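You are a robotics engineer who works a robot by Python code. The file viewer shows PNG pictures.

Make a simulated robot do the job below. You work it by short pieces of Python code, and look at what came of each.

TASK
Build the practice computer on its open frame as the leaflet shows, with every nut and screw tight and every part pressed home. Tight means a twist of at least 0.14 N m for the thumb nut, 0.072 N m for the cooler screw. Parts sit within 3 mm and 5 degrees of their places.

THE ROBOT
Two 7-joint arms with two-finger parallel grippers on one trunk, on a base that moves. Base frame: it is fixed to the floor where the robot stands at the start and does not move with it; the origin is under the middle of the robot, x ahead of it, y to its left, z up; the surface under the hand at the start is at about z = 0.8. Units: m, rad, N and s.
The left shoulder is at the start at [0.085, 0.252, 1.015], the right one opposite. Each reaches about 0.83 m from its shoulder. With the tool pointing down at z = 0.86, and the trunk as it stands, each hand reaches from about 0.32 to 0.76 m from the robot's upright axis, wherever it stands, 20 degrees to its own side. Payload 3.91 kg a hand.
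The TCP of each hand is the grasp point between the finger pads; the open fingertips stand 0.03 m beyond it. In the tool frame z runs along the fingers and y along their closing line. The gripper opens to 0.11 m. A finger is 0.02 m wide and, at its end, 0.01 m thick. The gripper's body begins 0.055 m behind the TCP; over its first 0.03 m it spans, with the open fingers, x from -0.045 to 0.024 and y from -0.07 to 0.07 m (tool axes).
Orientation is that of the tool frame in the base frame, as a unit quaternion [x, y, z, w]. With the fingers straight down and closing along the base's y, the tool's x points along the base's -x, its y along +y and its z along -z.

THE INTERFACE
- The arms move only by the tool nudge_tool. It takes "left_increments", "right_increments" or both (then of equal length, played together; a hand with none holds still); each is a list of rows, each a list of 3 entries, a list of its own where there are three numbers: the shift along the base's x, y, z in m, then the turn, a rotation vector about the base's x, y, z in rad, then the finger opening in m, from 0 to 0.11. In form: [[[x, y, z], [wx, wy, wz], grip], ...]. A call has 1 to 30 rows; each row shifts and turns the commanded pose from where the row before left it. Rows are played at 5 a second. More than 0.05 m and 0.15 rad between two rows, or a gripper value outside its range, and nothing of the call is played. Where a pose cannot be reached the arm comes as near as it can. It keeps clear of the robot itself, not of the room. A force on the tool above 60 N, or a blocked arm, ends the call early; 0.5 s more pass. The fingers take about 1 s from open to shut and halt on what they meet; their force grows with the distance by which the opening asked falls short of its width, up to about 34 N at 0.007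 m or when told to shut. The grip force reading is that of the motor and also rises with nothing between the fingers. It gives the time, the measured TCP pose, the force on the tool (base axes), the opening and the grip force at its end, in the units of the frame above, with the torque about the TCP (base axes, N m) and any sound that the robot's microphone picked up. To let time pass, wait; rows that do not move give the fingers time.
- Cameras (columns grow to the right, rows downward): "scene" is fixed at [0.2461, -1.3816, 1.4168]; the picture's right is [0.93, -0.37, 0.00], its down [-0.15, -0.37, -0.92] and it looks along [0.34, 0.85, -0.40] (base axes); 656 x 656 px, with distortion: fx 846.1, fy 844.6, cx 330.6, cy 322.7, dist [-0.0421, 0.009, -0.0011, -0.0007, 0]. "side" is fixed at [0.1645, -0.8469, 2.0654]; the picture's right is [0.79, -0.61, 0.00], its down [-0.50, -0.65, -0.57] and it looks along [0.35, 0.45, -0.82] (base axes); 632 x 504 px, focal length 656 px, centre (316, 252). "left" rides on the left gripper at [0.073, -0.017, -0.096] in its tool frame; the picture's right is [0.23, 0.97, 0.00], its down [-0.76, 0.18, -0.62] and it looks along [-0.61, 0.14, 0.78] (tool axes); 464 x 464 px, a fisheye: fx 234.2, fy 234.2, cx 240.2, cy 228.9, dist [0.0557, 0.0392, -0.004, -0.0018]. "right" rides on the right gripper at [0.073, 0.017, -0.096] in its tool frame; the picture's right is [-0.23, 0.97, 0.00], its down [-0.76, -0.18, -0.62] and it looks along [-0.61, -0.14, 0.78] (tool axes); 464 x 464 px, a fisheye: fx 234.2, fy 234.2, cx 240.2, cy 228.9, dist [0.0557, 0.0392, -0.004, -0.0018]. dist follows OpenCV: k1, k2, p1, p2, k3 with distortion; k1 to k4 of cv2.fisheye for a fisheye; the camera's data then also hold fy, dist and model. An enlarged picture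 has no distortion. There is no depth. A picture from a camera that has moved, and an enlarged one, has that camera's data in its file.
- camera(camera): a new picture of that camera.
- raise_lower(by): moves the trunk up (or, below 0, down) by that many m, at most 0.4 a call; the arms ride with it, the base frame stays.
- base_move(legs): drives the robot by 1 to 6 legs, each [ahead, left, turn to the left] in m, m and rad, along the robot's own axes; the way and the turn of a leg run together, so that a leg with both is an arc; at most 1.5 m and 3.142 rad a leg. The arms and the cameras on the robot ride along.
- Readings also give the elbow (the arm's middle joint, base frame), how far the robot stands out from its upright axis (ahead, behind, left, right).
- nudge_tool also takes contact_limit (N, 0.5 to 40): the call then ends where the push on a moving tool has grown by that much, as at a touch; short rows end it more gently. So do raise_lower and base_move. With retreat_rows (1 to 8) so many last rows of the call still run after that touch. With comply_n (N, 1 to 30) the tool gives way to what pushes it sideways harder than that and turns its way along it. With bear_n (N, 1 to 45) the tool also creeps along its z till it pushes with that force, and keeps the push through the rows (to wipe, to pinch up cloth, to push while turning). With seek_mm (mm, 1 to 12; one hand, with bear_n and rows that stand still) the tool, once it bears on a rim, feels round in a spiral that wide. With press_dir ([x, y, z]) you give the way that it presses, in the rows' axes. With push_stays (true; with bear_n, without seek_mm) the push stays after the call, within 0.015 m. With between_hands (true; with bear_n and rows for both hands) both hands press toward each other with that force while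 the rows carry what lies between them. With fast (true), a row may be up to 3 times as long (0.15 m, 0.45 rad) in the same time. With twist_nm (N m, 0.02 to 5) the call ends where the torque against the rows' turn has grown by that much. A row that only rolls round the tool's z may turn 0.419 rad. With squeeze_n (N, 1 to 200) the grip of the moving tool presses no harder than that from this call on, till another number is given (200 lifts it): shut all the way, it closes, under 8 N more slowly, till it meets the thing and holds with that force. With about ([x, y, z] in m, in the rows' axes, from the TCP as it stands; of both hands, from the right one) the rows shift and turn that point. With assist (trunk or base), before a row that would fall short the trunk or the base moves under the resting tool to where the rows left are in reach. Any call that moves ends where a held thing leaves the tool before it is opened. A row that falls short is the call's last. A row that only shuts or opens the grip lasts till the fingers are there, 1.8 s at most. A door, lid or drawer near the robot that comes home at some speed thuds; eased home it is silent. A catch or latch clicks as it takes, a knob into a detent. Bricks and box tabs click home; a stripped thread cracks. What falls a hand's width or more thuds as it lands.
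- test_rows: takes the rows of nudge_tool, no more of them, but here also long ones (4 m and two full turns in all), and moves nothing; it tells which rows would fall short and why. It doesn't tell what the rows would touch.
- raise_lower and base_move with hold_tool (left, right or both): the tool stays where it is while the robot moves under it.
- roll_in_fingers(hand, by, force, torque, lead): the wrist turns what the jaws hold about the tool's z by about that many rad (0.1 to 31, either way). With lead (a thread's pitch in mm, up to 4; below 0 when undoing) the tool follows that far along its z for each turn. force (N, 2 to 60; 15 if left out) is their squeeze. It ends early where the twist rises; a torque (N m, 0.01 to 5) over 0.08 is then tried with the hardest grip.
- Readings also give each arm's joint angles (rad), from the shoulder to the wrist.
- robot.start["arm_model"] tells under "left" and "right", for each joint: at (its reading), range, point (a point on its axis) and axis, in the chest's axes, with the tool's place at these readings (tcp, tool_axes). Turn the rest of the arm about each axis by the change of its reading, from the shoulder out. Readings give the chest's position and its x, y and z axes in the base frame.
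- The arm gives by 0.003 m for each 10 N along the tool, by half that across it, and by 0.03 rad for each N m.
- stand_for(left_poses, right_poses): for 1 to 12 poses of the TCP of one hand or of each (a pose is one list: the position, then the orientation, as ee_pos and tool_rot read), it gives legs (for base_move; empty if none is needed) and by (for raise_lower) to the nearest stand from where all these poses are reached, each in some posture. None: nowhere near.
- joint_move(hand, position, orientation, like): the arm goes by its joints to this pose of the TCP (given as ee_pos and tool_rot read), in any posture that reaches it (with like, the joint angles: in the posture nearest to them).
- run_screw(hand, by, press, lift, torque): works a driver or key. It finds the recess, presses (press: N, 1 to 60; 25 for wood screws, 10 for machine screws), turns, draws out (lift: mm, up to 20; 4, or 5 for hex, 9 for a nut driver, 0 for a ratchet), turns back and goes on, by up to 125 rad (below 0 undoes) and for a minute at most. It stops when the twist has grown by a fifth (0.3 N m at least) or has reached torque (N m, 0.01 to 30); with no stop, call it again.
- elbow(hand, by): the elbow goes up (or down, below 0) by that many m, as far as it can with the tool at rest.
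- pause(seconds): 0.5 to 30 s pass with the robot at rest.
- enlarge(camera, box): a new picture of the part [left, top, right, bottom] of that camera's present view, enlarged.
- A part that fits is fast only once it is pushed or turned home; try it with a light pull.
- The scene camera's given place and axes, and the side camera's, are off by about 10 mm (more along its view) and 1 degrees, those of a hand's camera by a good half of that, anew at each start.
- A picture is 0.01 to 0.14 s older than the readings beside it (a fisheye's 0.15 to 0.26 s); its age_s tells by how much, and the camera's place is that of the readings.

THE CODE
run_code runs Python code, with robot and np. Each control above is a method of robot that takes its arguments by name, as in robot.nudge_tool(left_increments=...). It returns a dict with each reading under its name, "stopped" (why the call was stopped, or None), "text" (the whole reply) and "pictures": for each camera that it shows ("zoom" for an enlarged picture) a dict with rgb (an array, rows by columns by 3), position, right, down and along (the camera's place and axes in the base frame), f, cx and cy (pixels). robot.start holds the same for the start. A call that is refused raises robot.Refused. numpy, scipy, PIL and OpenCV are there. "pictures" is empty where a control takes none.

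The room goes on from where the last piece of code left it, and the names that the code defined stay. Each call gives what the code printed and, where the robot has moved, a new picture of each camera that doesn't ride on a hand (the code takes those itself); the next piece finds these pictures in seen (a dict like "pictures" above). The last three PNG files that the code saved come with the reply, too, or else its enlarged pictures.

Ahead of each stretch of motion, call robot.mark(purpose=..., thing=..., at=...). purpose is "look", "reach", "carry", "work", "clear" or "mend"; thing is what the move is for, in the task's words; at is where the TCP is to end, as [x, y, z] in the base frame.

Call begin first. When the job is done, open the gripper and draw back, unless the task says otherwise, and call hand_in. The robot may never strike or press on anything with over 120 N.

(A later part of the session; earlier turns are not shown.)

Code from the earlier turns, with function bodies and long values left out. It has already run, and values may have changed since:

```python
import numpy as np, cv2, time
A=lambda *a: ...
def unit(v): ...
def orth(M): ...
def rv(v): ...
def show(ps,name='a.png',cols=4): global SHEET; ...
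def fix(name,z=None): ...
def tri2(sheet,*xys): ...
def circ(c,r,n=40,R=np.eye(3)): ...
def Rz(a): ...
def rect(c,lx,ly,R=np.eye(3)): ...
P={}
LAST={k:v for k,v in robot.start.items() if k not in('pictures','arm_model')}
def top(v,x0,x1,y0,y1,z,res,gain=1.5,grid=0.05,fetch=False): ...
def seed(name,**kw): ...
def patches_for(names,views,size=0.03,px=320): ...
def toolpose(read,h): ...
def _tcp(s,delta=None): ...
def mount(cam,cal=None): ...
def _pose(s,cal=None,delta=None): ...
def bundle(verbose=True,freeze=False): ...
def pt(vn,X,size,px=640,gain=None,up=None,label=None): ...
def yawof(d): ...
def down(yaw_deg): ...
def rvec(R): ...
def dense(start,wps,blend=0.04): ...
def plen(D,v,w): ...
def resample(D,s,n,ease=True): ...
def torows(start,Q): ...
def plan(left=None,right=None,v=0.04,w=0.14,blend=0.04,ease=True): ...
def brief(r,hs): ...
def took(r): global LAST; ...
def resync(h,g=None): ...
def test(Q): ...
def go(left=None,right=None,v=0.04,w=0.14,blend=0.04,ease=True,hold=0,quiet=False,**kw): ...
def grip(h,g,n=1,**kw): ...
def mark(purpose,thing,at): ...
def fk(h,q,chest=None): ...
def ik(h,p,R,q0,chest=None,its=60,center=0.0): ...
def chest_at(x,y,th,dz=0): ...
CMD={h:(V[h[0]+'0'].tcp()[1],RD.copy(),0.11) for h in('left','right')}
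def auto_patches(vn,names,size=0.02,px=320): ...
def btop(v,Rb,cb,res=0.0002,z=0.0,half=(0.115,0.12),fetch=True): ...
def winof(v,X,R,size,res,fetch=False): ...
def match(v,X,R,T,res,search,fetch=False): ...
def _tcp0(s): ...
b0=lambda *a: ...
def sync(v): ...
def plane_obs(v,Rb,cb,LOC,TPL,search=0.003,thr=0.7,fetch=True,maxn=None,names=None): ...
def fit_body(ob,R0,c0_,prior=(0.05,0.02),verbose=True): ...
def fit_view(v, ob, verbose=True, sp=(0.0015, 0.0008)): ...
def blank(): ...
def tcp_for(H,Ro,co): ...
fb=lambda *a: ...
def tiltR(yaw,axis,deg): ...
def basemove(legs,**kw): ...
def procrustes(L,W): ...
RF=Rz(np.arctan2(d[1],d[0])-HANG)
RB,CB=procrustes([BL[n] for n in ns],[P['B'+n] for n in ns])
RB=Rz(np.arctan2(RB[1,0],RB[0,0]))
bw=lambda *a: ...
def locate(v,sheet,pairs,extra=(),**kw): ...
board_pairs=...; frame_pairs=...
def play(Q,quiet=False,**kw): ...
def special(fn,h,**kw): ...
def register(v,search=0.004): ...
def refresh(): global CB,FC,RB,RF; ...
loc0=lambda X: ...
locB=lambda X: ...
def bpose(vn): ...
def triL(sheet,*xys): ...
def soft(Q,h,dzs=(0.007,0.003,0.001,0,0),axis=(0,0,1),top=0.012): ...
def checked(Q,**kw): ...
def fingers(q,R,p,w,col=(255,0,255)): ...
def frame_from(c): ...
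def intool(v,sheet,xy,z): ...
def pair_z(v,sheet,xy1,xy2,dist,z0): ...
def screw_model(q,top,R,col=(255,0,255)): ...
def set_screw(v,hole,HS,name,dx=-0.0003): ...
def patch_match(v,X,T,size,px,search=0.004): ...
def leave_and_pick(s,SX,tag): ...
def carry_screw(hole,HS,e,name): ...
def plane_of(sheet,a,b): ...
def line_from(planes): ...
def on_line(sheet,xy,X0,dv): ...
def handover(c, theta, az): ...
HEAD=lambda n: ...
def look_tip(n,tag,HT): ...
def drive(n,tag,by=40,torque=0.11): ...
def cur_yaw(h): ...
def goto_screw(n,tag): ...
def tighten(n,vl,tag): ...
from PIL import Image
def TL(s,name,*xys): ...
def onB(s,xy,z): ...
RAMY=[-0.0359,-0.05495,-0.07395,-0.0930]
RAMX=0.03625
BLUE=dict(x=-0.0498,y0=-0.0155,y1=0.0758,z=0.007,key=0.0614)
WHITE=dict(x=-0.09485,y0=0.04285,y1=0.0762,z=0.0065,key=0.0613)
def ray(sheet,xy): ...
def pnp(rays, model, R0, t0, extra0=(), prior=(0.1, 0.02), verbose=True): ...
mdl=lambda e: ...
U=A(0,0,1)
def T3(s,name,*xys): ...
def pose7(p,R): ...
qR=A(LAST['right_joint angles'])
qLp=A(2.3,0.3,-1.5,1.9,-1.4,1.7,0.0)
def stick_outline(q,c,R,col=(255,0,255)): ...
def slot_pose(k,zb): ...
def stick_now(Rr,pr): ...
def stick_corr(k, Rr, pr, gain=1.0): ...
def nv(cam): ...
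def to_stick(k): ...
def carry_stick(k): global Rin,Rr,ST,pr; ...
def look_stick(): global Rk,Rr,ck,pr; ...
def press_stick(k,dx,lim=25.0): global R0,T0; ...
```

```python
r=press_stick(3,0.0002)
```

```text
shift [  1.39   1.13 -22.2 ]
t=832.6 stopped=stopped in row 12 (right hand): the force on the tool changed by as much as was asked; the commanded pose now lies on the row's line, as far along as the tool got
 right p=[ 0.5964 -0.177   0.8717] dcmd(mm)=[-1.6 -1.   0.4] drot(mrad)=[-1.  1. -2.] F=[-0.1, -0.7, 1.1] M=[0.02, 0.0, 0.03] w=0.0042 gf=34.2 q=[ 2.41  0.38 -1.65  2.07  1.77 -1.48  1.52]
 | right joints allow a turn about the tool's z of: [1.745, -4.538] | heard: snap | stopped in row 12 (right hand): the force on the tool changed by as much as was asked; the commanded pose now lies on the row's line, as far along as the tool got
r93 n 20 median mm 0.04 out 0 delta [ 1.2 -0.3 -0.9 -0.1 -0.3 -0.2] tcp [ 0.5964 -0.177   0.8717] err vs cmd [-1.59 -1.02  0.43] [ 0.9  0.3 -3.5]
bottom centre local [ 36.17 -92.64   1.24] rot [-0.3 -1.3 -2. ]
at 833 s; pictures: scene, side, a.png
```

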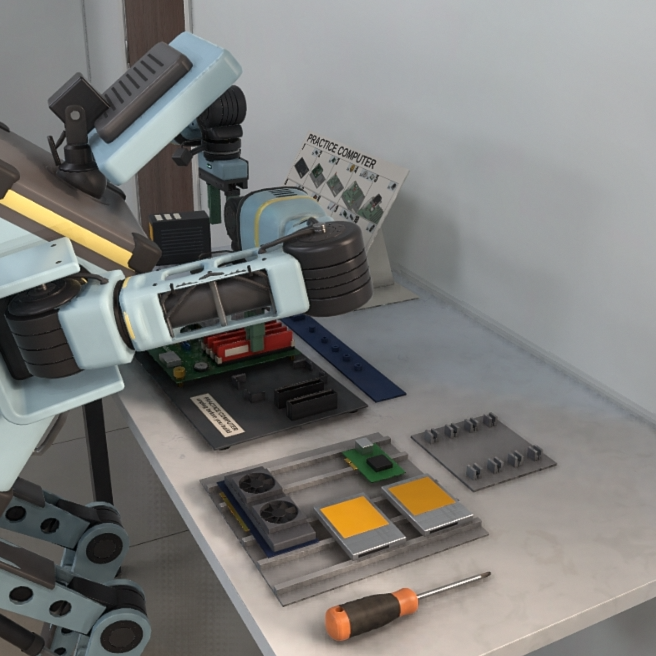

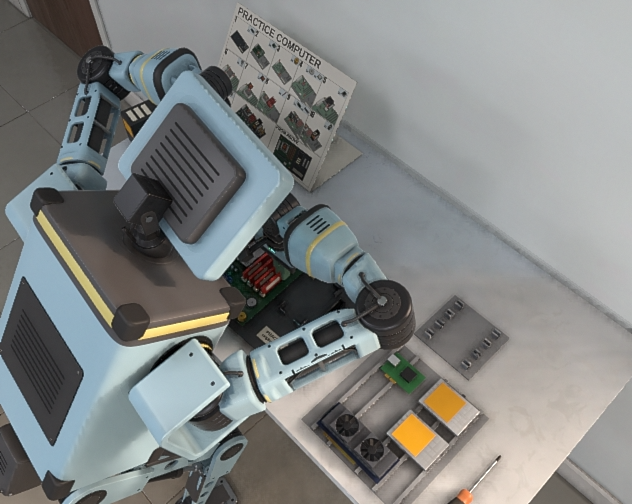

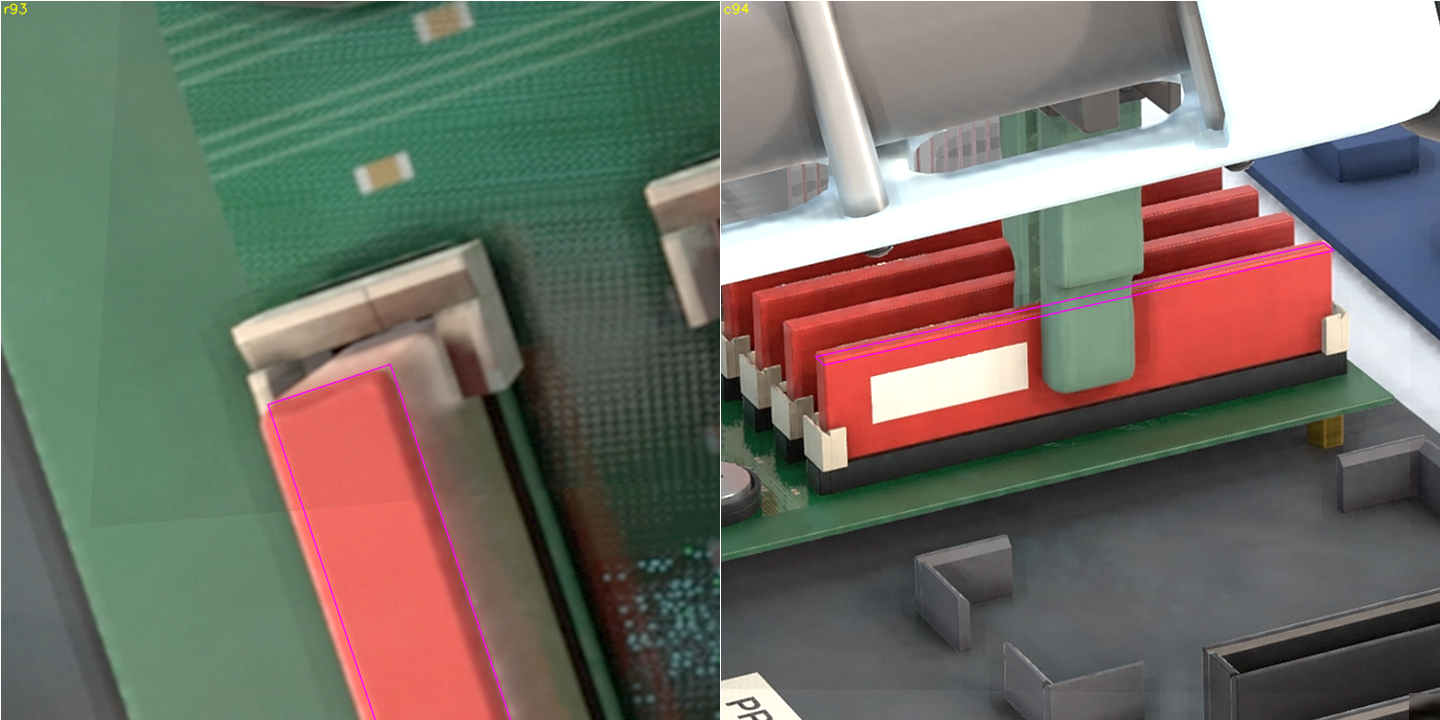

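```python
def Ry(a): return rv(A(0,a,0))
def Rx(a): return rv(A(a,0,0))
# card frame: origin PCB mid-plane, port end, connector-side edge; installed axes = board axes
def card_pose(Aa,Bb,Cc,Dd):
    ey=unit(((P[Aa]-P[Bb])+(P[Dd]-P[Cc]))*A(1,1,0)); yaw=np.arctan2(-ey[0],ey[1]); R=Rz(yaw)@Ry(np.pi/2)
    L=(np.linalg.norm(P[Aa]-P[Bb])+np.linalg.norm(P[Dd]-P[Cc]))/2; H=((P[Dd]-P[Aa])+(P[Cc]-P[Bb]))@R[:,2]/2
    c=(P[Aa]+P[Bb]+P[Cc]+P[Dd])/4; c[2]=0.8111
    print(np.degrees(yaw),L,H); return R,c-R@A(0,-L/2,H/2),L,H
RN,ON,LN,HN=card_pose('ncA','ncB','ncC','ncD'); RGp,OG,LG,HG=card_pose('gpA','gpB','gpC','gpD')
for n in ['ncG1','ncG2','ncP1','ncP2','ncP3','ncK1','ncK2','ncK3','rail2a','rail2b','rail1b']: print(n,np.round(RN.T@(P[n]-ON)*1000,1))
for n in ['gpG1','gpG2','gf1','gf2','gfa','gfb','gfc','gfd','gsa','gsb','gsc','gsd','rail2a','rail2b','rail1b']: print(n,np.round(RGp.T@(P[n]-OG)*1000,1))
KR=np.stack([A(0,1,0),A(0,0,1),A(1,0,0)],1); KL=np.stack([A(0,-1,0),A(-1,0,0),A(0,0,-1)],1)
NCG=dict(r=A(0.0055-0.0305,-0.062,HN/2),l=A(0,-0.030,HN-0.0125+0.0305))
GPG=dict(r=A(0.0055-0.0305,-0.097,(HG-0.0056)/2),l=A(-0.0093,-0.064,HG-0.020+0.0305))
ONf=bw(WHITE['x'],0.0595+0.0298,0.007); OGf=bw(BLUE['x'],0.03015+0.06585,0.007)
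def follow(h,p0,R0,p1,R1,q,ch,n=8):
    mm=9
    for t in np.linspace(0,1,n+1)[1:]:
        q,e,m,el=ik(h,p0+(p1-p0)*t,rv(rvec(R1@R0.T)*t)@R0,q,ch,its=25,center=0.0)
        mm=min(mm,m if e<0.002 else -1)
    return q,mm,el
res=[]
for st in [(0.116,-0.10,0)]:
  ch=chest_at(*st)
  pk=(ON+RN@NCG['r']+A(0,0,0.08),RN@KR); q0r=ik('right',*pk,qR,ch)[0]
  pl_=(ONf+RB@NCG['l']+A(0,0,0.06),RB@KL); q0l=ik('left',*pl_,qLp,ch)[0]; print(np.round(q0r,2),np.round(q0l,2))
  for c in [A(0.55,-0.2,0.97),A(0.6,-0.15,0.97),A(0.52,-0.15,0.97)]:
    for th in (30,45,60):
      for ps in (30,60,90):
        Rh=Rz(np.radians(ps))@Ry(np.radians(th)); O=c-Rh@A(0,-0.045,0.03)
        qr,mr,er=follow('right',*pk,O+Rh@NCG['r'],Rh@KR,q0r,ch); ql,ml,el=follow('left',*pl_,O+Rh@NCG['l'],Rh@KL,q0l,ch)
        print(c,th,ps,'R %.2f'%mr,np.round(qr,1),np.round(er,2),'L %.2f'%ml,np.round(ql,1),np.round(el,2))
```

```text
6.163526213084709 0.07948860430375851 0.05155741549064908
6.260138573847533 0.1632706364378954 0.06330610049237641
ncG1 [ -0.9 -16.2  -5. ]
ncG2 [ -0.9 -43.1  -4.9]
ncP1 [-14.4 -20.3  20. ]
ncP2 [-14.4 -20.4  36.5]
ncP3 [-14.9  -0.1  19.8]
ncK1 [ -7.5 -63.2  15.9]
ncK2 [ -7.6 -63.1  41.4]
ncK3 [ -7.7 -37.6  41.7]
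rail2a [  1.2 -34.2  79.5]
rail2b [  1.1 -41.5  79.3]
rail1b [ 0.5  3.7 79.3]
gpG1 [ -0.9 -23.6  -5.4]
gpG2 [  -0.8 -108.8   -5.5]
gf1 [-19.1 -49.6  35.1]
gf2 [ -19.2 -115.9   34.4]
gfa [-21.7 -27.1  11.5]
gfb [-20.8 -26.1  58.6]
gfc [ -18.2 -138.7   58.4]
gfd [ -19.1 -139.7   10.8]
gsa [-11.8  -8.2   8.2]
gsb [ -10.8 -158.3   60.5]
gsc [ -12.2 -158.6    8.3]
gsd [-10.9  -6.7  60.8]
rail2a [  1.2 -42.7 256.3]
rail2b [  1.1 -49.9 256.2]
rail1b [  0.5  -4.8 256.2]
[ 2.52  1.08 -1.77  1.54  1.73 -1.68  1.91] [ 2.44  0.4  -1.32  2.21 -1.17  1.7   0.47]
[ 0.55 -0.2   0.97] 30 30 R -1.00 [ 2.8  0.9 -1.9  2.5  1.  -0.9  2.9] [ 0.38 -0.6   1.14] L 0.29 [ 2.3  0.1 -1.3  1.3 -1.   1.7  0.4] [0.53 0.14 1.08]
[ 0.55 -0.2   0.97] 30 60 R 0.08 [ 2.4  1.2 -1.6  2.4  1.5 -0.6  1.9] [ 0.35 -0.65  1.05] L 0.33 [ 2.4  0.2 -1.3  1.6 -1.1  1.4  0.9] [0.53 0.19 1.08]
[ 0.55 -0.2   0.97] 30 90 R 0.42 [ 2.2  1.1 -1.4  2.1  2.3 -0.9  0.8] [ 0.38 -0.63  1.03] L 0.36 [ 2.5  0.3 -1.4  1.8 -1.3  1.2  1.6] [0.52 0.22 1.11]
[ 0.55 -0.2   0.97] 45 30 R 0.00 [ 2.6  0.9 -1.6  2.5  1.3 -1.2  2.8] [ 0.4  -0.6   1.11] L 0.29 [ 2.2  0.1 -1.3  1.2 -0.8  1.7  0.3] [0.54 0.15 1.04]
[ 0.55 -0.2   0.97] 45 60 R 0.18 [ 2.5  1.  -1.5  2.3  1.7 -0.9  1.9] [ 0.38 -0.63  1.07] L 0.35 [ 2.2  0.3 -1.3  1.7 -1.   1.3  0.8] [0.53 0.23 1.04]
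[ 0.55 -0.2   0.97] 45 90 R 0.40 [ 2.4  1.  -1.4  2.1  2.2 -1.1  1.1] [ 0.41 -0.61  1.05] L 0.37 [ 2.3  0.4 -1.3  2.  -1.4  1.   1.6] [0.51 0.26 1.06]
[ 0.55 -0.2   0.97] 60 30 R 0.19 [ 2.7  0.8 -1.6  2.3  1.6 -1.3  2.6] [ 0.42 -0.58  1.13] L 0.29 [ 2.1  0.1 -1.2  1.2 -0.7  1.7  0.2] [0.54 0.15 1.01]
[ 0.55 -0.2   0.97] 60 60 R 0.31 [ 2.6  0.9 -1.5  2.2  1.8 -1.2  1.9] [ 0.42 -0.59  1.1 ] L 0.36 [ 2.1  0.4 -1.2  1.7 -0.9  1.2  0.7] [0.52 0.25 0.99]
[ 0.55 -0.2   0.97] 60 90 R 0.37 [ 2.5  0.8 -1.5  2.   2.1 -1.3  1.2] [ 0.44 -0.58  1.08] L 0.36 [ 2.2  0.6 -1.3  2.1 -1.5  0.7  1.6] [0.5  0.3  1.01]
[ 0.6  -0.15  0.97] 30 30 R 0.02 [ 2.5  0.8 -1.6  2.5  0.8 -1.2  3. ] [ 0.45 -0.57  1.09] L 0.19 [ 2.3  0.1 -1.3  1.2 -1.   1.8  0.2] [0.53 0.17 1.07]
[ 0.6  -0.15  0.97] 30 60 R 0.25 [ 2.4  1.  -1.6  2.3  1.4 -0.6  2. ] [ 0.41 -0.61  1.05] L 0.33 [ 2.3  0.3 -1.3  1.5 -1.   1.5  0.8] [0.52 0.22 1.07]
[ 0.6  -0.15  0.97] 30 90 R 0.43 [ 2.2  0.8 -1.4  1.9  2.2 -0.9  0.9] [ 0.44 -0.59  1.02] L 0.35 [ 2.4  0.4 -1.4  1.8 -1.2  1.3  1.4] [0.51 0.25 1.09]
[ 0.6  -0.15  0.97] 45 30 R 0.21 [ 2.6  0.7 -1.6  2.3  1.2 -1.2  2.8] [ 0.45 -0.55  1.12] L 0.16 [ 2.3  0.1 -1.3  1.1 -0.8  1.9  0.1] [0.53 0.16 1.05]
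[ 0.6  -0.15  0.97] 45 60 R 0.37 [ 2.5  0.8 -1.5  2.1  1.6 -0.9  1.9] [ 0.44 -0.58  1.08] L 0.34 [ 2.2  0.4 -1.3  1.5 -0.9  1.4  0.7] [0.52 0.25 1.03]
[ 0.6  -0.15  0.97] 45 90 R 0.41 [ 2.3  0.8 -1.4  1.9  2.1 -1.1  1.1] [ 0.46 -0.56  1.05] L 0.36 [ 2.3  0.5 -1.3  1.9 -1.2  1.1  1.4] [0.5  0.3  1.05]
[ 0.6  -0.15  0.97] 60 30 R 0.35 [ 2.6  0.6 -1.6  2.1  1.6 -1.3  2.6] [ 0.46 -0.52  1.14] L 0.11 [ 2.2  0.1 -1.3  1.  -0.7  1.9  0.1] [0.54 0.16 1.02]
[ 0.6  -0.15  0.97] 60 60 R 0.38 [ 2.5  0.7 -1.5  2.   1.8 -1.2  1.9] [ 0.46 -0.54  1.11] L 0.35 [ 2.1  0.5 -1.2  1.5 -0.8  1.3  0.6] [0.51 0.27 0.99]
[ 0.6  -0.15  0.97] 60 90 R 0.38 [ 2.4  0.6 -1.5  1.8  2.  -1.3  1.2] [ 0.48 -0.53  1.08] L 0.37 [ 2.1  0.7 -1.2  2.  -1.2  0.8  1.3] [0.48 0.33 1.  ]
[ 0.52 -0.15  0.97] 30 30 R -1.00 [ 2.4  0.7 -1.4  2.5  1.  -1.4  3. ] [ 0.47 -0.54  1.09] L 0.31 [ 2.3  0.2 -1.3  1.6 -0.9  1.7  0.4] [0.53 0.2  1.07]
[ 0.52 -0.15  0.97] 30 60 R -1.00 [ 2.5  1.  -1.6  2.5  1.2 -0.7  2.3] [ 0.39 -0.62  1.07] L 0.33 [ 2.4  0.4 -1.3  1.8 -1.   1.4  1. ] [0.51 0.25 1.08]
[ 0.52 -0.15  0.97] 30 90 R 0.31 [ 2.2  1.  -1.4  2.2  2.2 -0.7  1.1] [ 0.41 -0.62  1.03] L 0.35 [ 2.5  0.5 -1.4  2.  -1.2  1.2  1.7] [0.5  0.27 1.11]
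[ 0.52 -0.15  0.97] 45 30 R -1.00 [ 2.7  0.7 -1.6  2.5  1.3 -1.3  3. ] [ 0.44 -0.54  1.14] L 0.32 [ 2.2  0.3 -1.3  1.5 -0.8  1.7  0.4] [0.53 0.21 1.03]
[ 0.52 -0.15  0.97] 45 60 R 0.10 [ 2.5  0.9 -1.5  2.4  1.5 -0.9  2.2] [ 0.42 -0.6   1.09] L 0.35 [ 2.2  0.5 -1.2  1.9 -0.9  1.3  0.9] [0.51 0.28 1.03]
[ 0.52 -0.15  0.97] 45 90 R 0.36 [ 2.4  0.9 -1.4  2.2  2.  -1.   1.3] [ 0.43 -0.59  1.06] L 0.34 [ 2.3  0.6 -1.3  2.2 -1.3  1.   1.6] [0.49 0.31 1.06]
[ 0.52 -0.15  0.97] 60 30 R 0.16 [ 2.7  0.6 -1.5  2.3  1.6 -1.3  2.8] [ 0.45 -0.53  1.16] L 0.32 [ 2.1  0.3 -1.2  1.4 -0.6  1.7  0.3] [0.53 0.21 1.  ]
[ 0.52 -0.15  0.97] 60 60 R 0.25 [ 2.6  0.7 -1.5  2.3  1.8 -1.2  2.1] [ 0.44 -0.56  1.12] L 0.36 [ 2.   0.6 -1.2  1.9 -0.8  1.1  0.7] [0.5  0.3  0.99]
[ 0.52 -0.15  0.97] 60 90 R 0.37 [ 2.5  0.7 -1.4  2.1  2.  -1.2  1.4] [ 0.46 -0.55  1.09] L 0.25 [ 2.1  0.7 -1.3  2.3 -1.4  0.7  1.6] [0.47 0.35 1.01]
at 833 s; pictures: none, as the robot has not moved
```

```python
p,R,_=CMD['right']
up_=p+A(0.02,-0.06,0.075)
mark('clear','RAM stick',up_)
grip('right',0.0095)
r=checked(plan(right=[(p+A(0,0,0.024),R,0.0095),(p+A(0,-0.005,0.05),R,0.012),(up_,Rz(-0.25)@R,0.04)],v=0.035,blend=0.02))
mark('reach','network card',ON+RN@NCG['r'])
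r=basemove([[-0.082,0.033,0.0]])
for h in ('left','right'):
    R,p=toolpose(LAST,h); p2,R2=fk(h,LAST[h+'_joint angles'])[:2]; CMD[h]=((p+p2)/2,orth(R+R2),CMD[h][2])
vr=nv('right'); fit_view(vr,board_pairs(vr)+frame_pairs(vr)); vl=nv('left'); fit_view(vl,board_pairs(vl)+frame_pairs(vl)); vc=nv('scene'); vd=nv('side')
ps=[pt(vr.name,bw(RAMX,-0.065,0.03),0.2,720,up=RB[:,0]),pt(vl.name,bw(RAMX,-0.065,0.03),0.2,720,up=RB[:,0])]
for q in ps:
    for y in RAMY: stick_outline(q,bw(RAMX,y,0.0335),RB)
show(ps,'a.png',2)
Image.fromarray(robot.camera(camera='right')['pictures']['right']['rgb']).resize((700,700)).save('b.png')
```

```text
t=833.3 stopped=None
 right p=[ 0.5964 -0.1766  0.8716] dcmd(mm)=[-1.6 -0.6  0.3] drot(mrad)=[-1.  1. -2.] F=[-0.3, 1.0, 0.2] M=[0.0, 0.01, -0.01] w=0.0087 gf=0.0 q=[ 2.41  0.38 -1.65  2.07  1.77 -1.48  1.52]
 | left_mean force: [0.15, -0.28, 0.1] | right_mean force: [0.22, -0.67, 0.65] | right joints allow a turn about the tool's z of: [1.745, -4.538]
test 5 rows: every row is in reach
t=834.7 stopped=None
 right p=[ 0.6171 -0.2366  0.9486] dcmd(mm)=[-0.9 -0.6  2.3] drot(mrad)=[-1.  0. -0.] F=[0.7, 0.9, 0.1] M=[-0.01, 0.0, -0.02] w=0.0398 gf=0.1 q=[ 2.53  0.56 -1.57  2.05  1.93 -1.6   1.59]
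 | right joints allow a turn about the tool's z of: [1.571, -4.712]
[ 0.1169 -0.1089  0.    ] [0.185, -0.1065, 1.027] [0.463, 0.319, 0.555, 0.462]
t=836.1 stopped=None
 left p=[0.5323 0.1043 0.9986] dcmd(mm)=[ 0.1  5.8 -0.6] drot(mrad)=[-0. -1.  7.] F=[0.2, -1.0, 0.1] M=[0.05, -0.03, 0.03] w=0.0660 gf=0.0 q=[ 2.51  0.87 -1.39  2.09 -1.16  1.83 -1.68]
 right p=[ 0.5315 -0.2046  0.9483] dcmd(mm)=[-0.5  6.5  2. ] drot(mrad)=[-1.  0.  7.] F=[0.5, 0.0, -0.5] M=[-0.02, -0.01, -0.03] w=0.0398 gf=0.0 q=[ 2.53  0.56 -1.57  2.05  1.93 -1.6   1.59]
r95 n 43 median mm 0.04 out 0 delta [ 0.9 -0.6 -0.1  1.1 -1.4 -0.7] tcp [ 0.5324 -0.2057  0.9478] err vs cmd [ 1.67 -0.62 -0.38] [ 0.8 -0.6 -0.6]
l96 n 31 median mm 0.03 out 0 delta [ 0.8  0.1  0.5  1.6  0.1 -0.5] tcp [0.5332 0.1047 0.9976] err vs cmd [ 1.84  0.09 -1.1 ] [ 1.7 -0.5 -0.3]
at 836 s; pictures: scene, side, a.png, b.png
```

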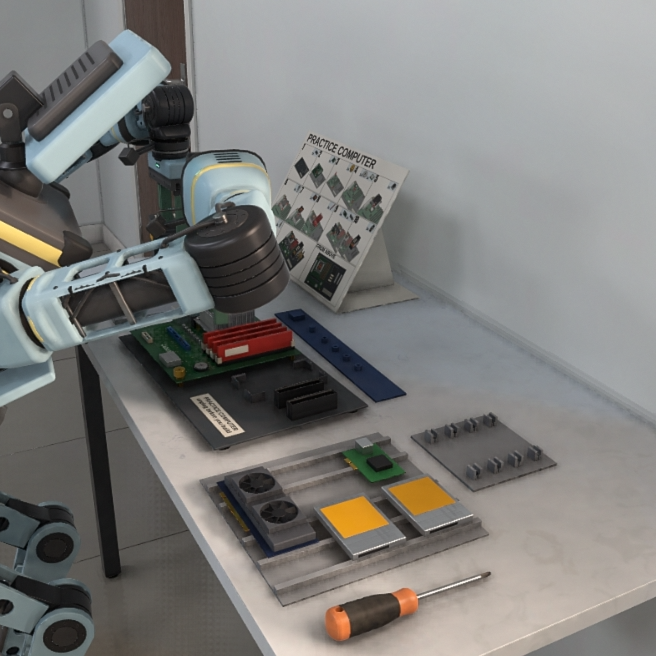

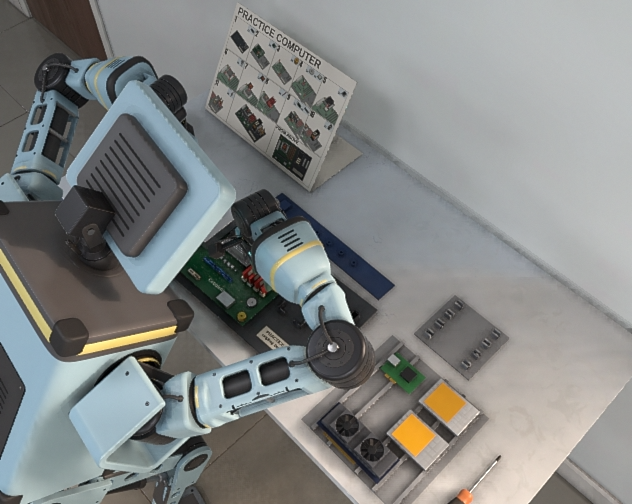

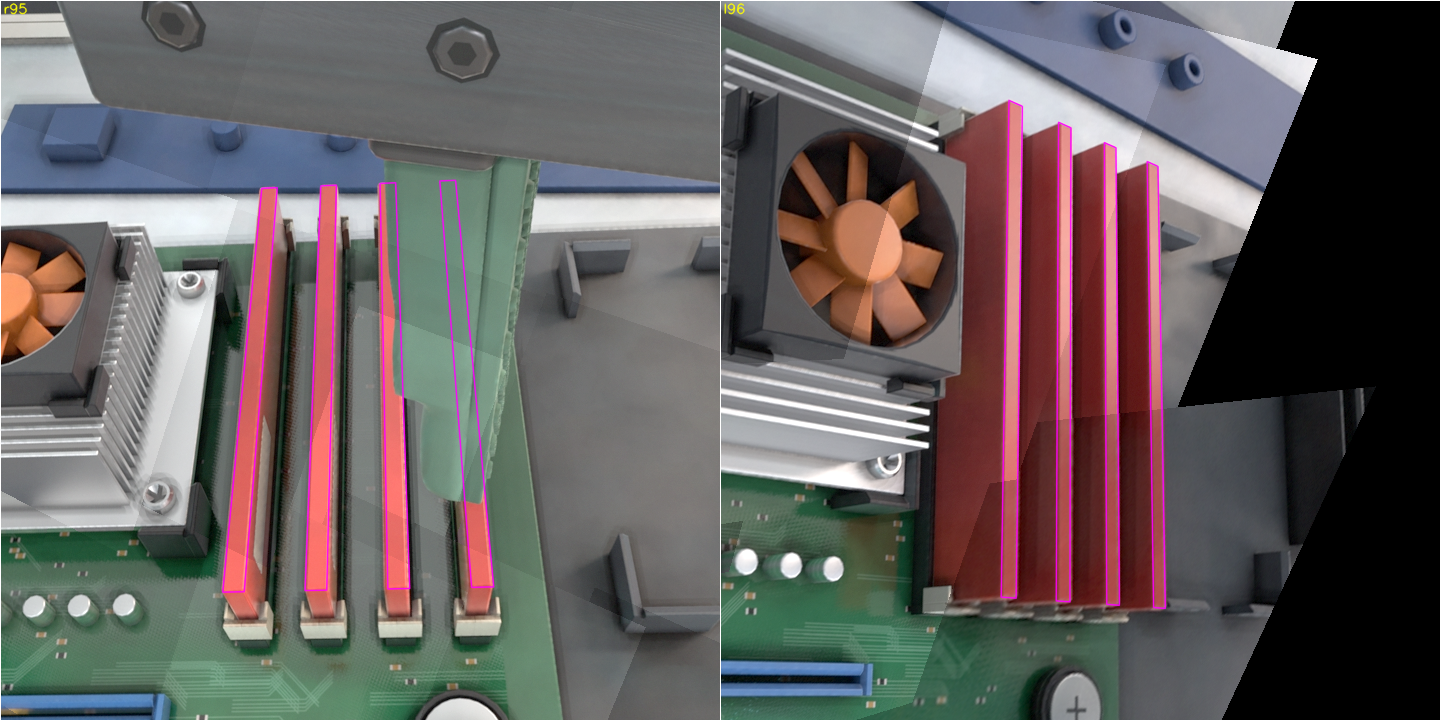

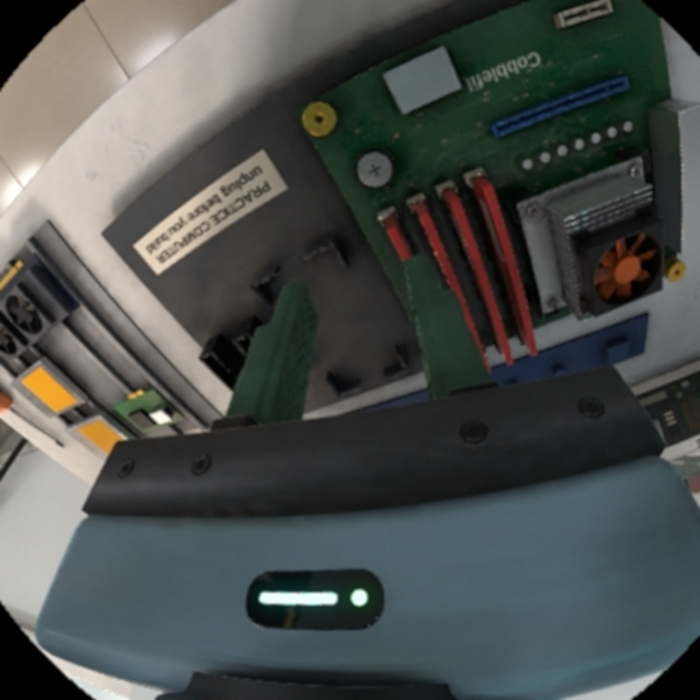

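```python
print(vr.name,vl.name,vc.name,vd.name)
GC=A(0.605,-0.255,0.82)
ps=[pt(vr.name,GC,0.19,900,up=RB[:,0],gain=2.0),pt(vc.name,GC,0.19,900,gain=2.0)]
show(ps,'a.png',2)
BC=A(0.63,-0.33,0.83)
ps=[pt(vr.name,BC,0.13,720,up=U,gain=2.5),pt(vc.name,BC,0.13,720,gain=2.5),pt('r5',BC,0.13,720,up=U,gain=2.5),pt('d69',BC,0.13,720,gain=2.5)]
show(ps,'b.png',2)
```

```text
r95 l96 c97 d98
at 836 s; pictures: a.png, b.png
```

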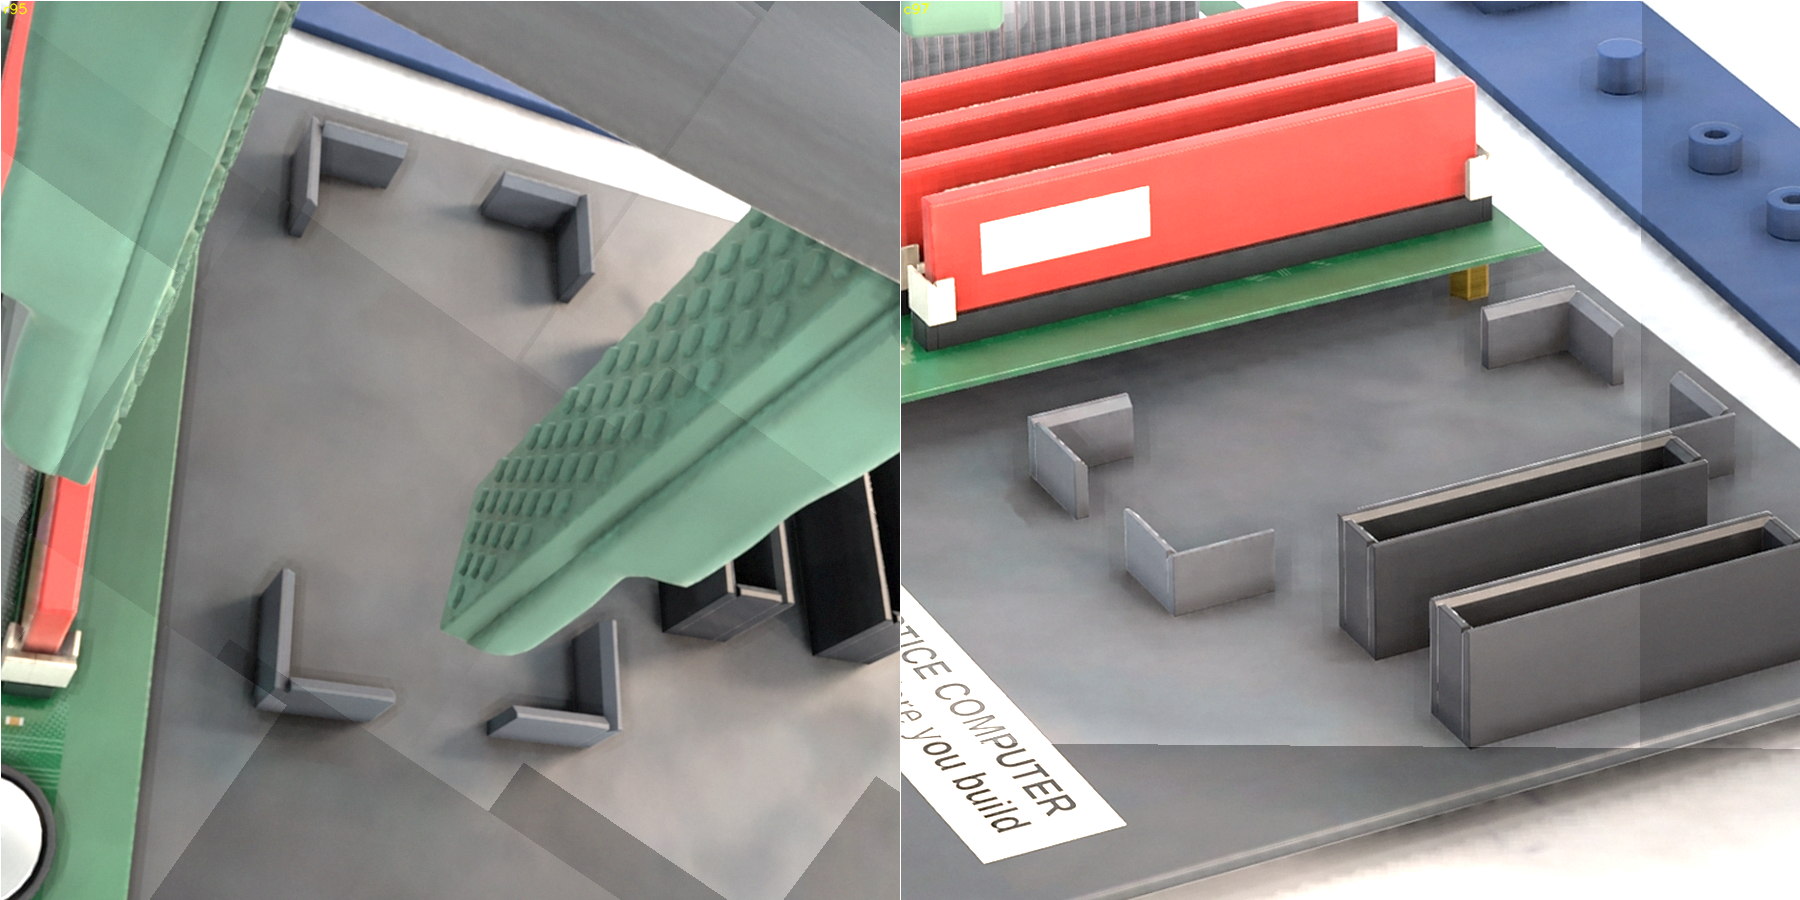

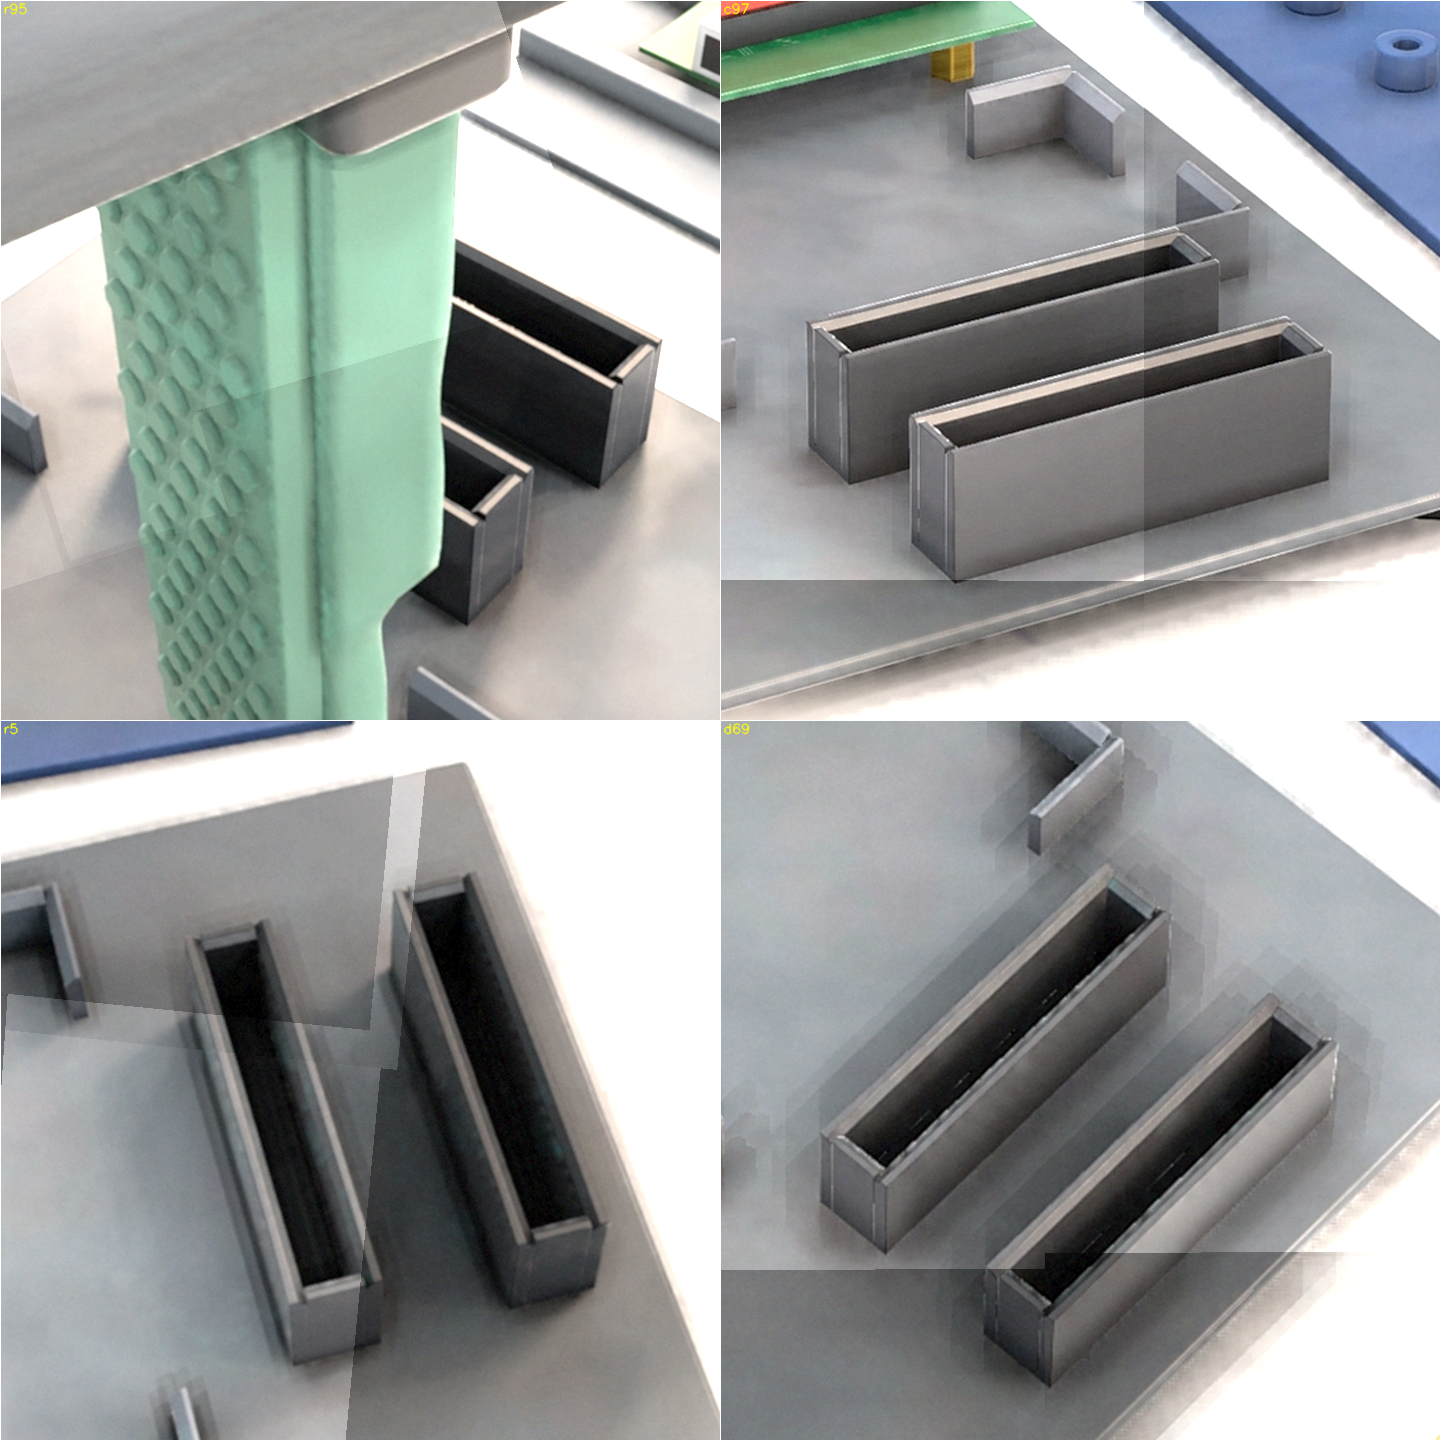

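```python
def TB(s,name,*xys):
    print(name,end=' '); X=tri2(s,*xys); P[name]=X; print('    local',np.round((X-CB)@RB*1000,1)); return X
TB('a','gFL',(281,693),(1029,417)); TB('a','gFR',(621,730),(1174,557)); TB('a','gRL',(313,118),(1574,285)); TB('a','gRR',(586,195),(1734,413))
TB('a','gFLe',(285,568),(1128,393)); TB('a','gFRe',(617,620),(1274,529)); TB('a','gFLy',(396,700),(1077,465)); TB('a','gFRy',(514,717),(1124,509))
TB('a','gRLin',(319,179),(1566,350)); TB('a','gFLb',(255,706),(1030,474))
TB('b','b1FL',(474,513),(807,322),(291,1303),(821,1138)); TB('b','b1FR',(533,467),(850,354),(383,1285),(888,1182))
TB('b','b1RL',(1176,228),(186,938),(1108,867)); TB('b','b1RR',(1219,262),(268,920),(1169,913))
TB('b','b2FL',(612,386),(910,415),(514,1246),(985,1271)); TB('b','b2FR',(661,340),(955,450),(607,1224),(1053,1316))
TB('b','b2RL',(1286,317),(394,890),(1273,994)); TB('b','b2RR',(1331,352),(476,872),(1337,1041)); TB('b','b2base',(647,440),(955,580),(595,1287),(1050,1385))
print(np.degrees(rvec(RB.T@RF)))
Tn=ON+RN@NCG['r']; Rn=RN@KR; print(Tn)
hov=Tn+A(0,0,0.028)
mark('reach','network card',Tn)
Q=soft(plan(right=[(hov+A(-0.01,0.03,0.06),Rn,0.072),(hov+A(0,0,0.012),Rn,0.072)],v=0.045,blend=0.03),'right')
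r=checked(Q)
v=nv('right'); Rr,pr=v.tcp(); print(pr-CMD['right'][0],rvec(Rr@Rn.T))
def card_outline(q,O,R,L,H,x=-0.0009,col=(255,0,255)):
    q.line([O+R@A(x,0,0),O+R@A(x,-L,0),O+R@A(x,-L,H),O+R@A(x,0,H)],col=col)
q=pt(v.name,ON+RN@A(0,-0.04,0.025),0.13,900); card_outline(q,ON,RN,LN,HN); show([q],'c.png',1)
```

```text
gFL (array([ 0.5416, -0.2298,  0.8263]), [0.3, 0.3])
    local [ -27.4 -135.9    0.4]
gFR (array([ 0.5535, -0.2979,  0.8255]), [0.1, 0.1])
    local [ -26.6 -205.    -0.3]
gRL (array([ 0.6722, -0.2078,  0.826 ]), [0.1, 0.1])
    local [ 105.  -135.1    0.2]
gRR (array([ 0.6835, -0.2762,  0.8256]), [0.0, 0.0])
    local [ 105.2 -204.4   -0.2]
gFLe (array([ 0.5649, -0.2253,  0.8259]), [0.1, 0.1])
    local [  -3.7 -135.2    0.1]
gFRe (array([ 0.5759, -0.2945,  0.8263]), [0.1, 0.1])
    local [  -4.  -205.3    0.4]
gFLy (array([ 0.5464, -0.2514,  0.8249]), [0.1, 0.1])
    local [ -26.1 -158.    -0.9]
gFRy (array([ 0.5497, -0.2749,  0.8257]), [0.0, 0.0])
    local [ -26.7 -181.8   -0.1]
gRLin (array([ 0.6677, -0.2144,  0.8135]), [0.5, 0.5])
    local [  99.5 -140.9  -12.3]
gFLb (array([ 0.5423, -0.2285,  0.8122]), [0.3, 0.3])
    local [ -26.6 -134.8  -13.6]
b1FL (array([ 0.5838, -0.3138,  0.8385]), [1.3, 0.5, 0.6, 0.8])
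    local [   0.8 -225.6   12.6]
b1FR (array([ 0.5863, -0.3288,  0.8383]), [0.2, 0.6, 0.9, 0.6])
    local [   0.8 -240.8   12.4]
b1RL (array([ 0.6593, -0.3014,  0.8376]), [0.2, 0.2, 0.3])
    local [  77.2 -225.4   11.8]
b1RR (array([ 0.6618, -0.3163,  0.8376]), [0.2, 0.2, 0.2])
    local [  77.4 -240.6   11.7]
b2FL (array([ 0.5901, -0.3523,  0.8377]), [0.5, 0.0, 0.7, 0.8])
    local [   0.8 -264.6   11.8]
b2FR (array([ 0.5928, -0.3677,  0.838 ]), [0.3, 0.4, 0.4, 0.4])
    local [   1.  -280.2   12.2]
b2RL (array([ 0.6658, -0.3406,  0.8376]), [0.1, 0.2, 0.3])
    local [  77.4 -265.2   11.7]
b2RR (array([ 0.6682, -0.3559,  0.8379]), [0.0, 0.4, 0.4])
    local [  77.4 -280.7   12.1]
b2base (array([ 0.5927, -0.3682,  0.8123]), [0.4, 0.1, 0.1, 0.3])
    local [   0.8 -280.7  -13.6]
[ 0.      0.     -0.0363]
[ 0.6615 -0.5293  0.8361]
test 18 rows: every row is in reach
t=839.8 stopped=None
 right p=[ 0.6633 -0.5288  0.8651] dcmd(mm)=[1.8 0.5 1. ] drot(mrad)=[ 2. -4. -0.] F=[-0.3, 0.2, -0.1] M=[0.01, 0.01, -0.04] w=0.0717 gf=0.0 q=[ 2.39  1.11 -1.75  1.59  1.67 -1.57  1.94]
 | right joints allow a turn about the tool's z of: [1.047, -4.887]
[0.0015 0.0009 0.0015] [ 0.0024 -0.0035  0.0003]
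at 840 s; pictures: scene, side, c.png
```

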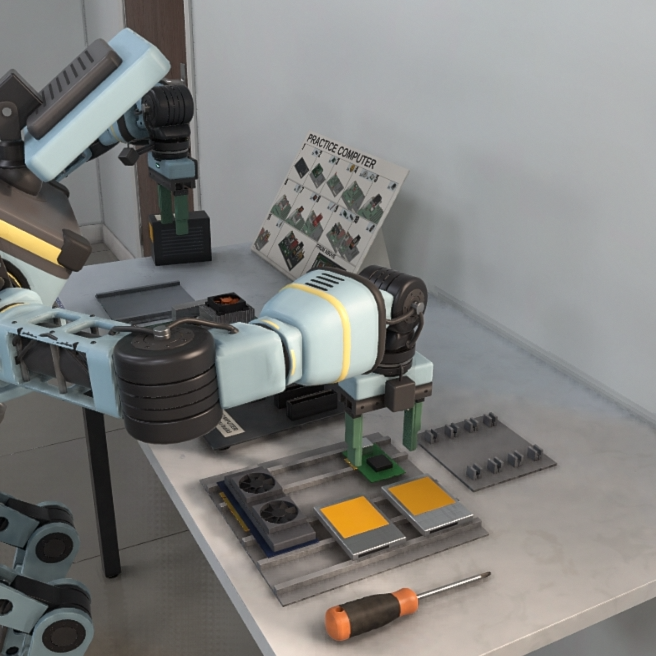

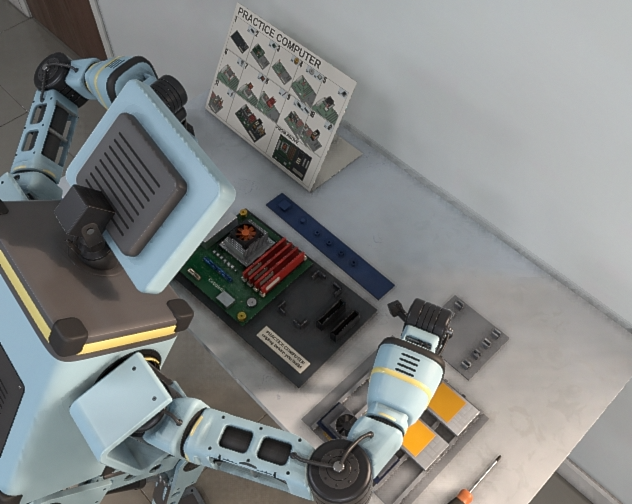

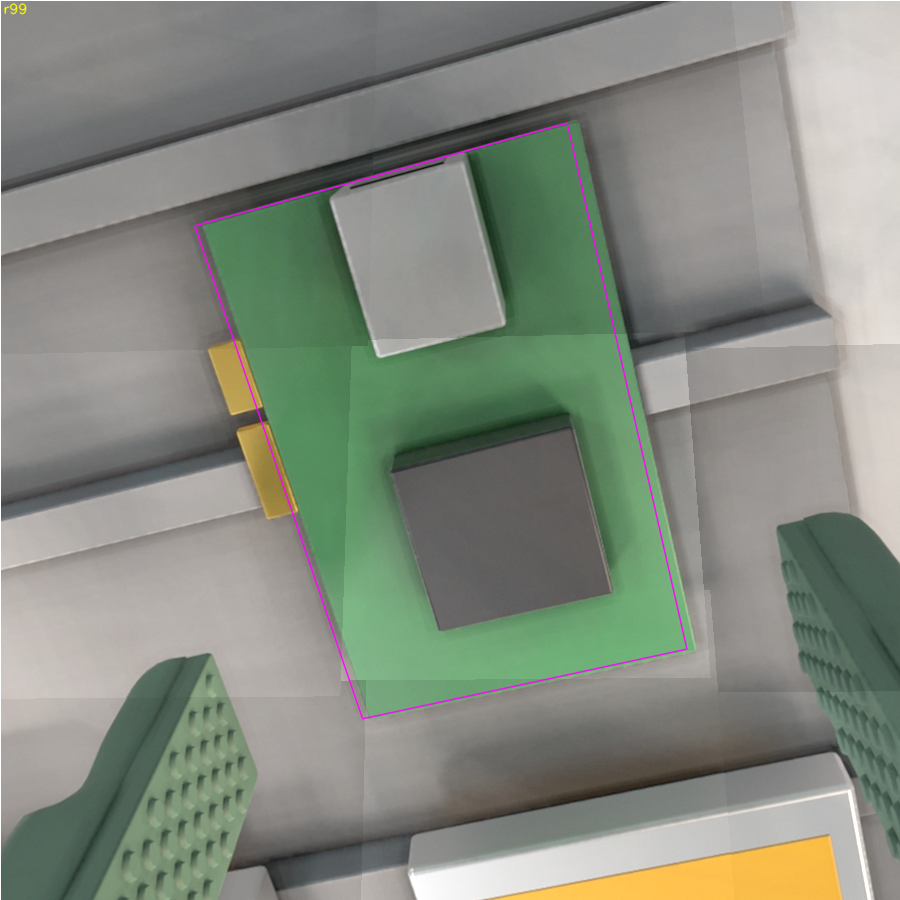

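```python
T=Tn+A(0.0002,-0.0005,-0.0003)
Q=soft(plan(right=[(T+A(0,0,0.012),Rn,0.066)],v=0.02),'right',dzs=(0.006,0.002,0,0))
r=play(Q)
r=grip('right',0.0,squeeze_n=20)
v=nv('right'); Rr,pr=v.tcp(); print(pr-Tn,rvec(Rr@Rn.T)); c=nv('scene')
q=pt(v.name,ON+RN@A(0,-0.04,0.025),0.13,900); card_outline(q,ON,RN,LN,HN); q2=pt(c.name,ON+RN@A(0,-0.04,0.025),0.13,900); card_outline(q2,ON,RN,LN,HN); show([q,q2],'a.png',2)
```

```text
t=840.9 stopped=None
 right p=[ 0.6617 -0.529   0.8357] dcmd(mm)=[ 0.   0.8 -0.1] drot(mrad)=[ 3. -3. -0.] F=[-0.6, 0.5, -0.9] M=[0.03, 0.03, 0.01] w=0.0663 gf=0.0 q=[ 2.38  1.11 -1.82  1.6   1.66 -1.5   1.94]
 | right joints allow a turn about the tool's z of: [1.047, -4.887]
t=841.9 stopped=None
 right p=[ 0.6615 -0.5289  0.8358] dcmd(mm)=[-0.2  0.9 -0. ] drot(mrad)=[ 3. -3. -0.] F=[1.0, 0.6, 0.0] M=[0.04, -0.01, 0.01] w=0.0513 gf=19.3 q=[ 2.38  1.11 -1.82  1.6   1.66 -1.5   1.94]
 | left_mean force: [-0.03, -0.36, -0.07] | right_mean force: [-0.01, -0.02, 0.0] | right joints allow a turn about the tool's z of: [1.047, -4.887]
[-0.0002  0.0005  0.    ] [ 0.0024 -0.0018  0.0004]
at 842 s; pictures: scene, side, a.png
```

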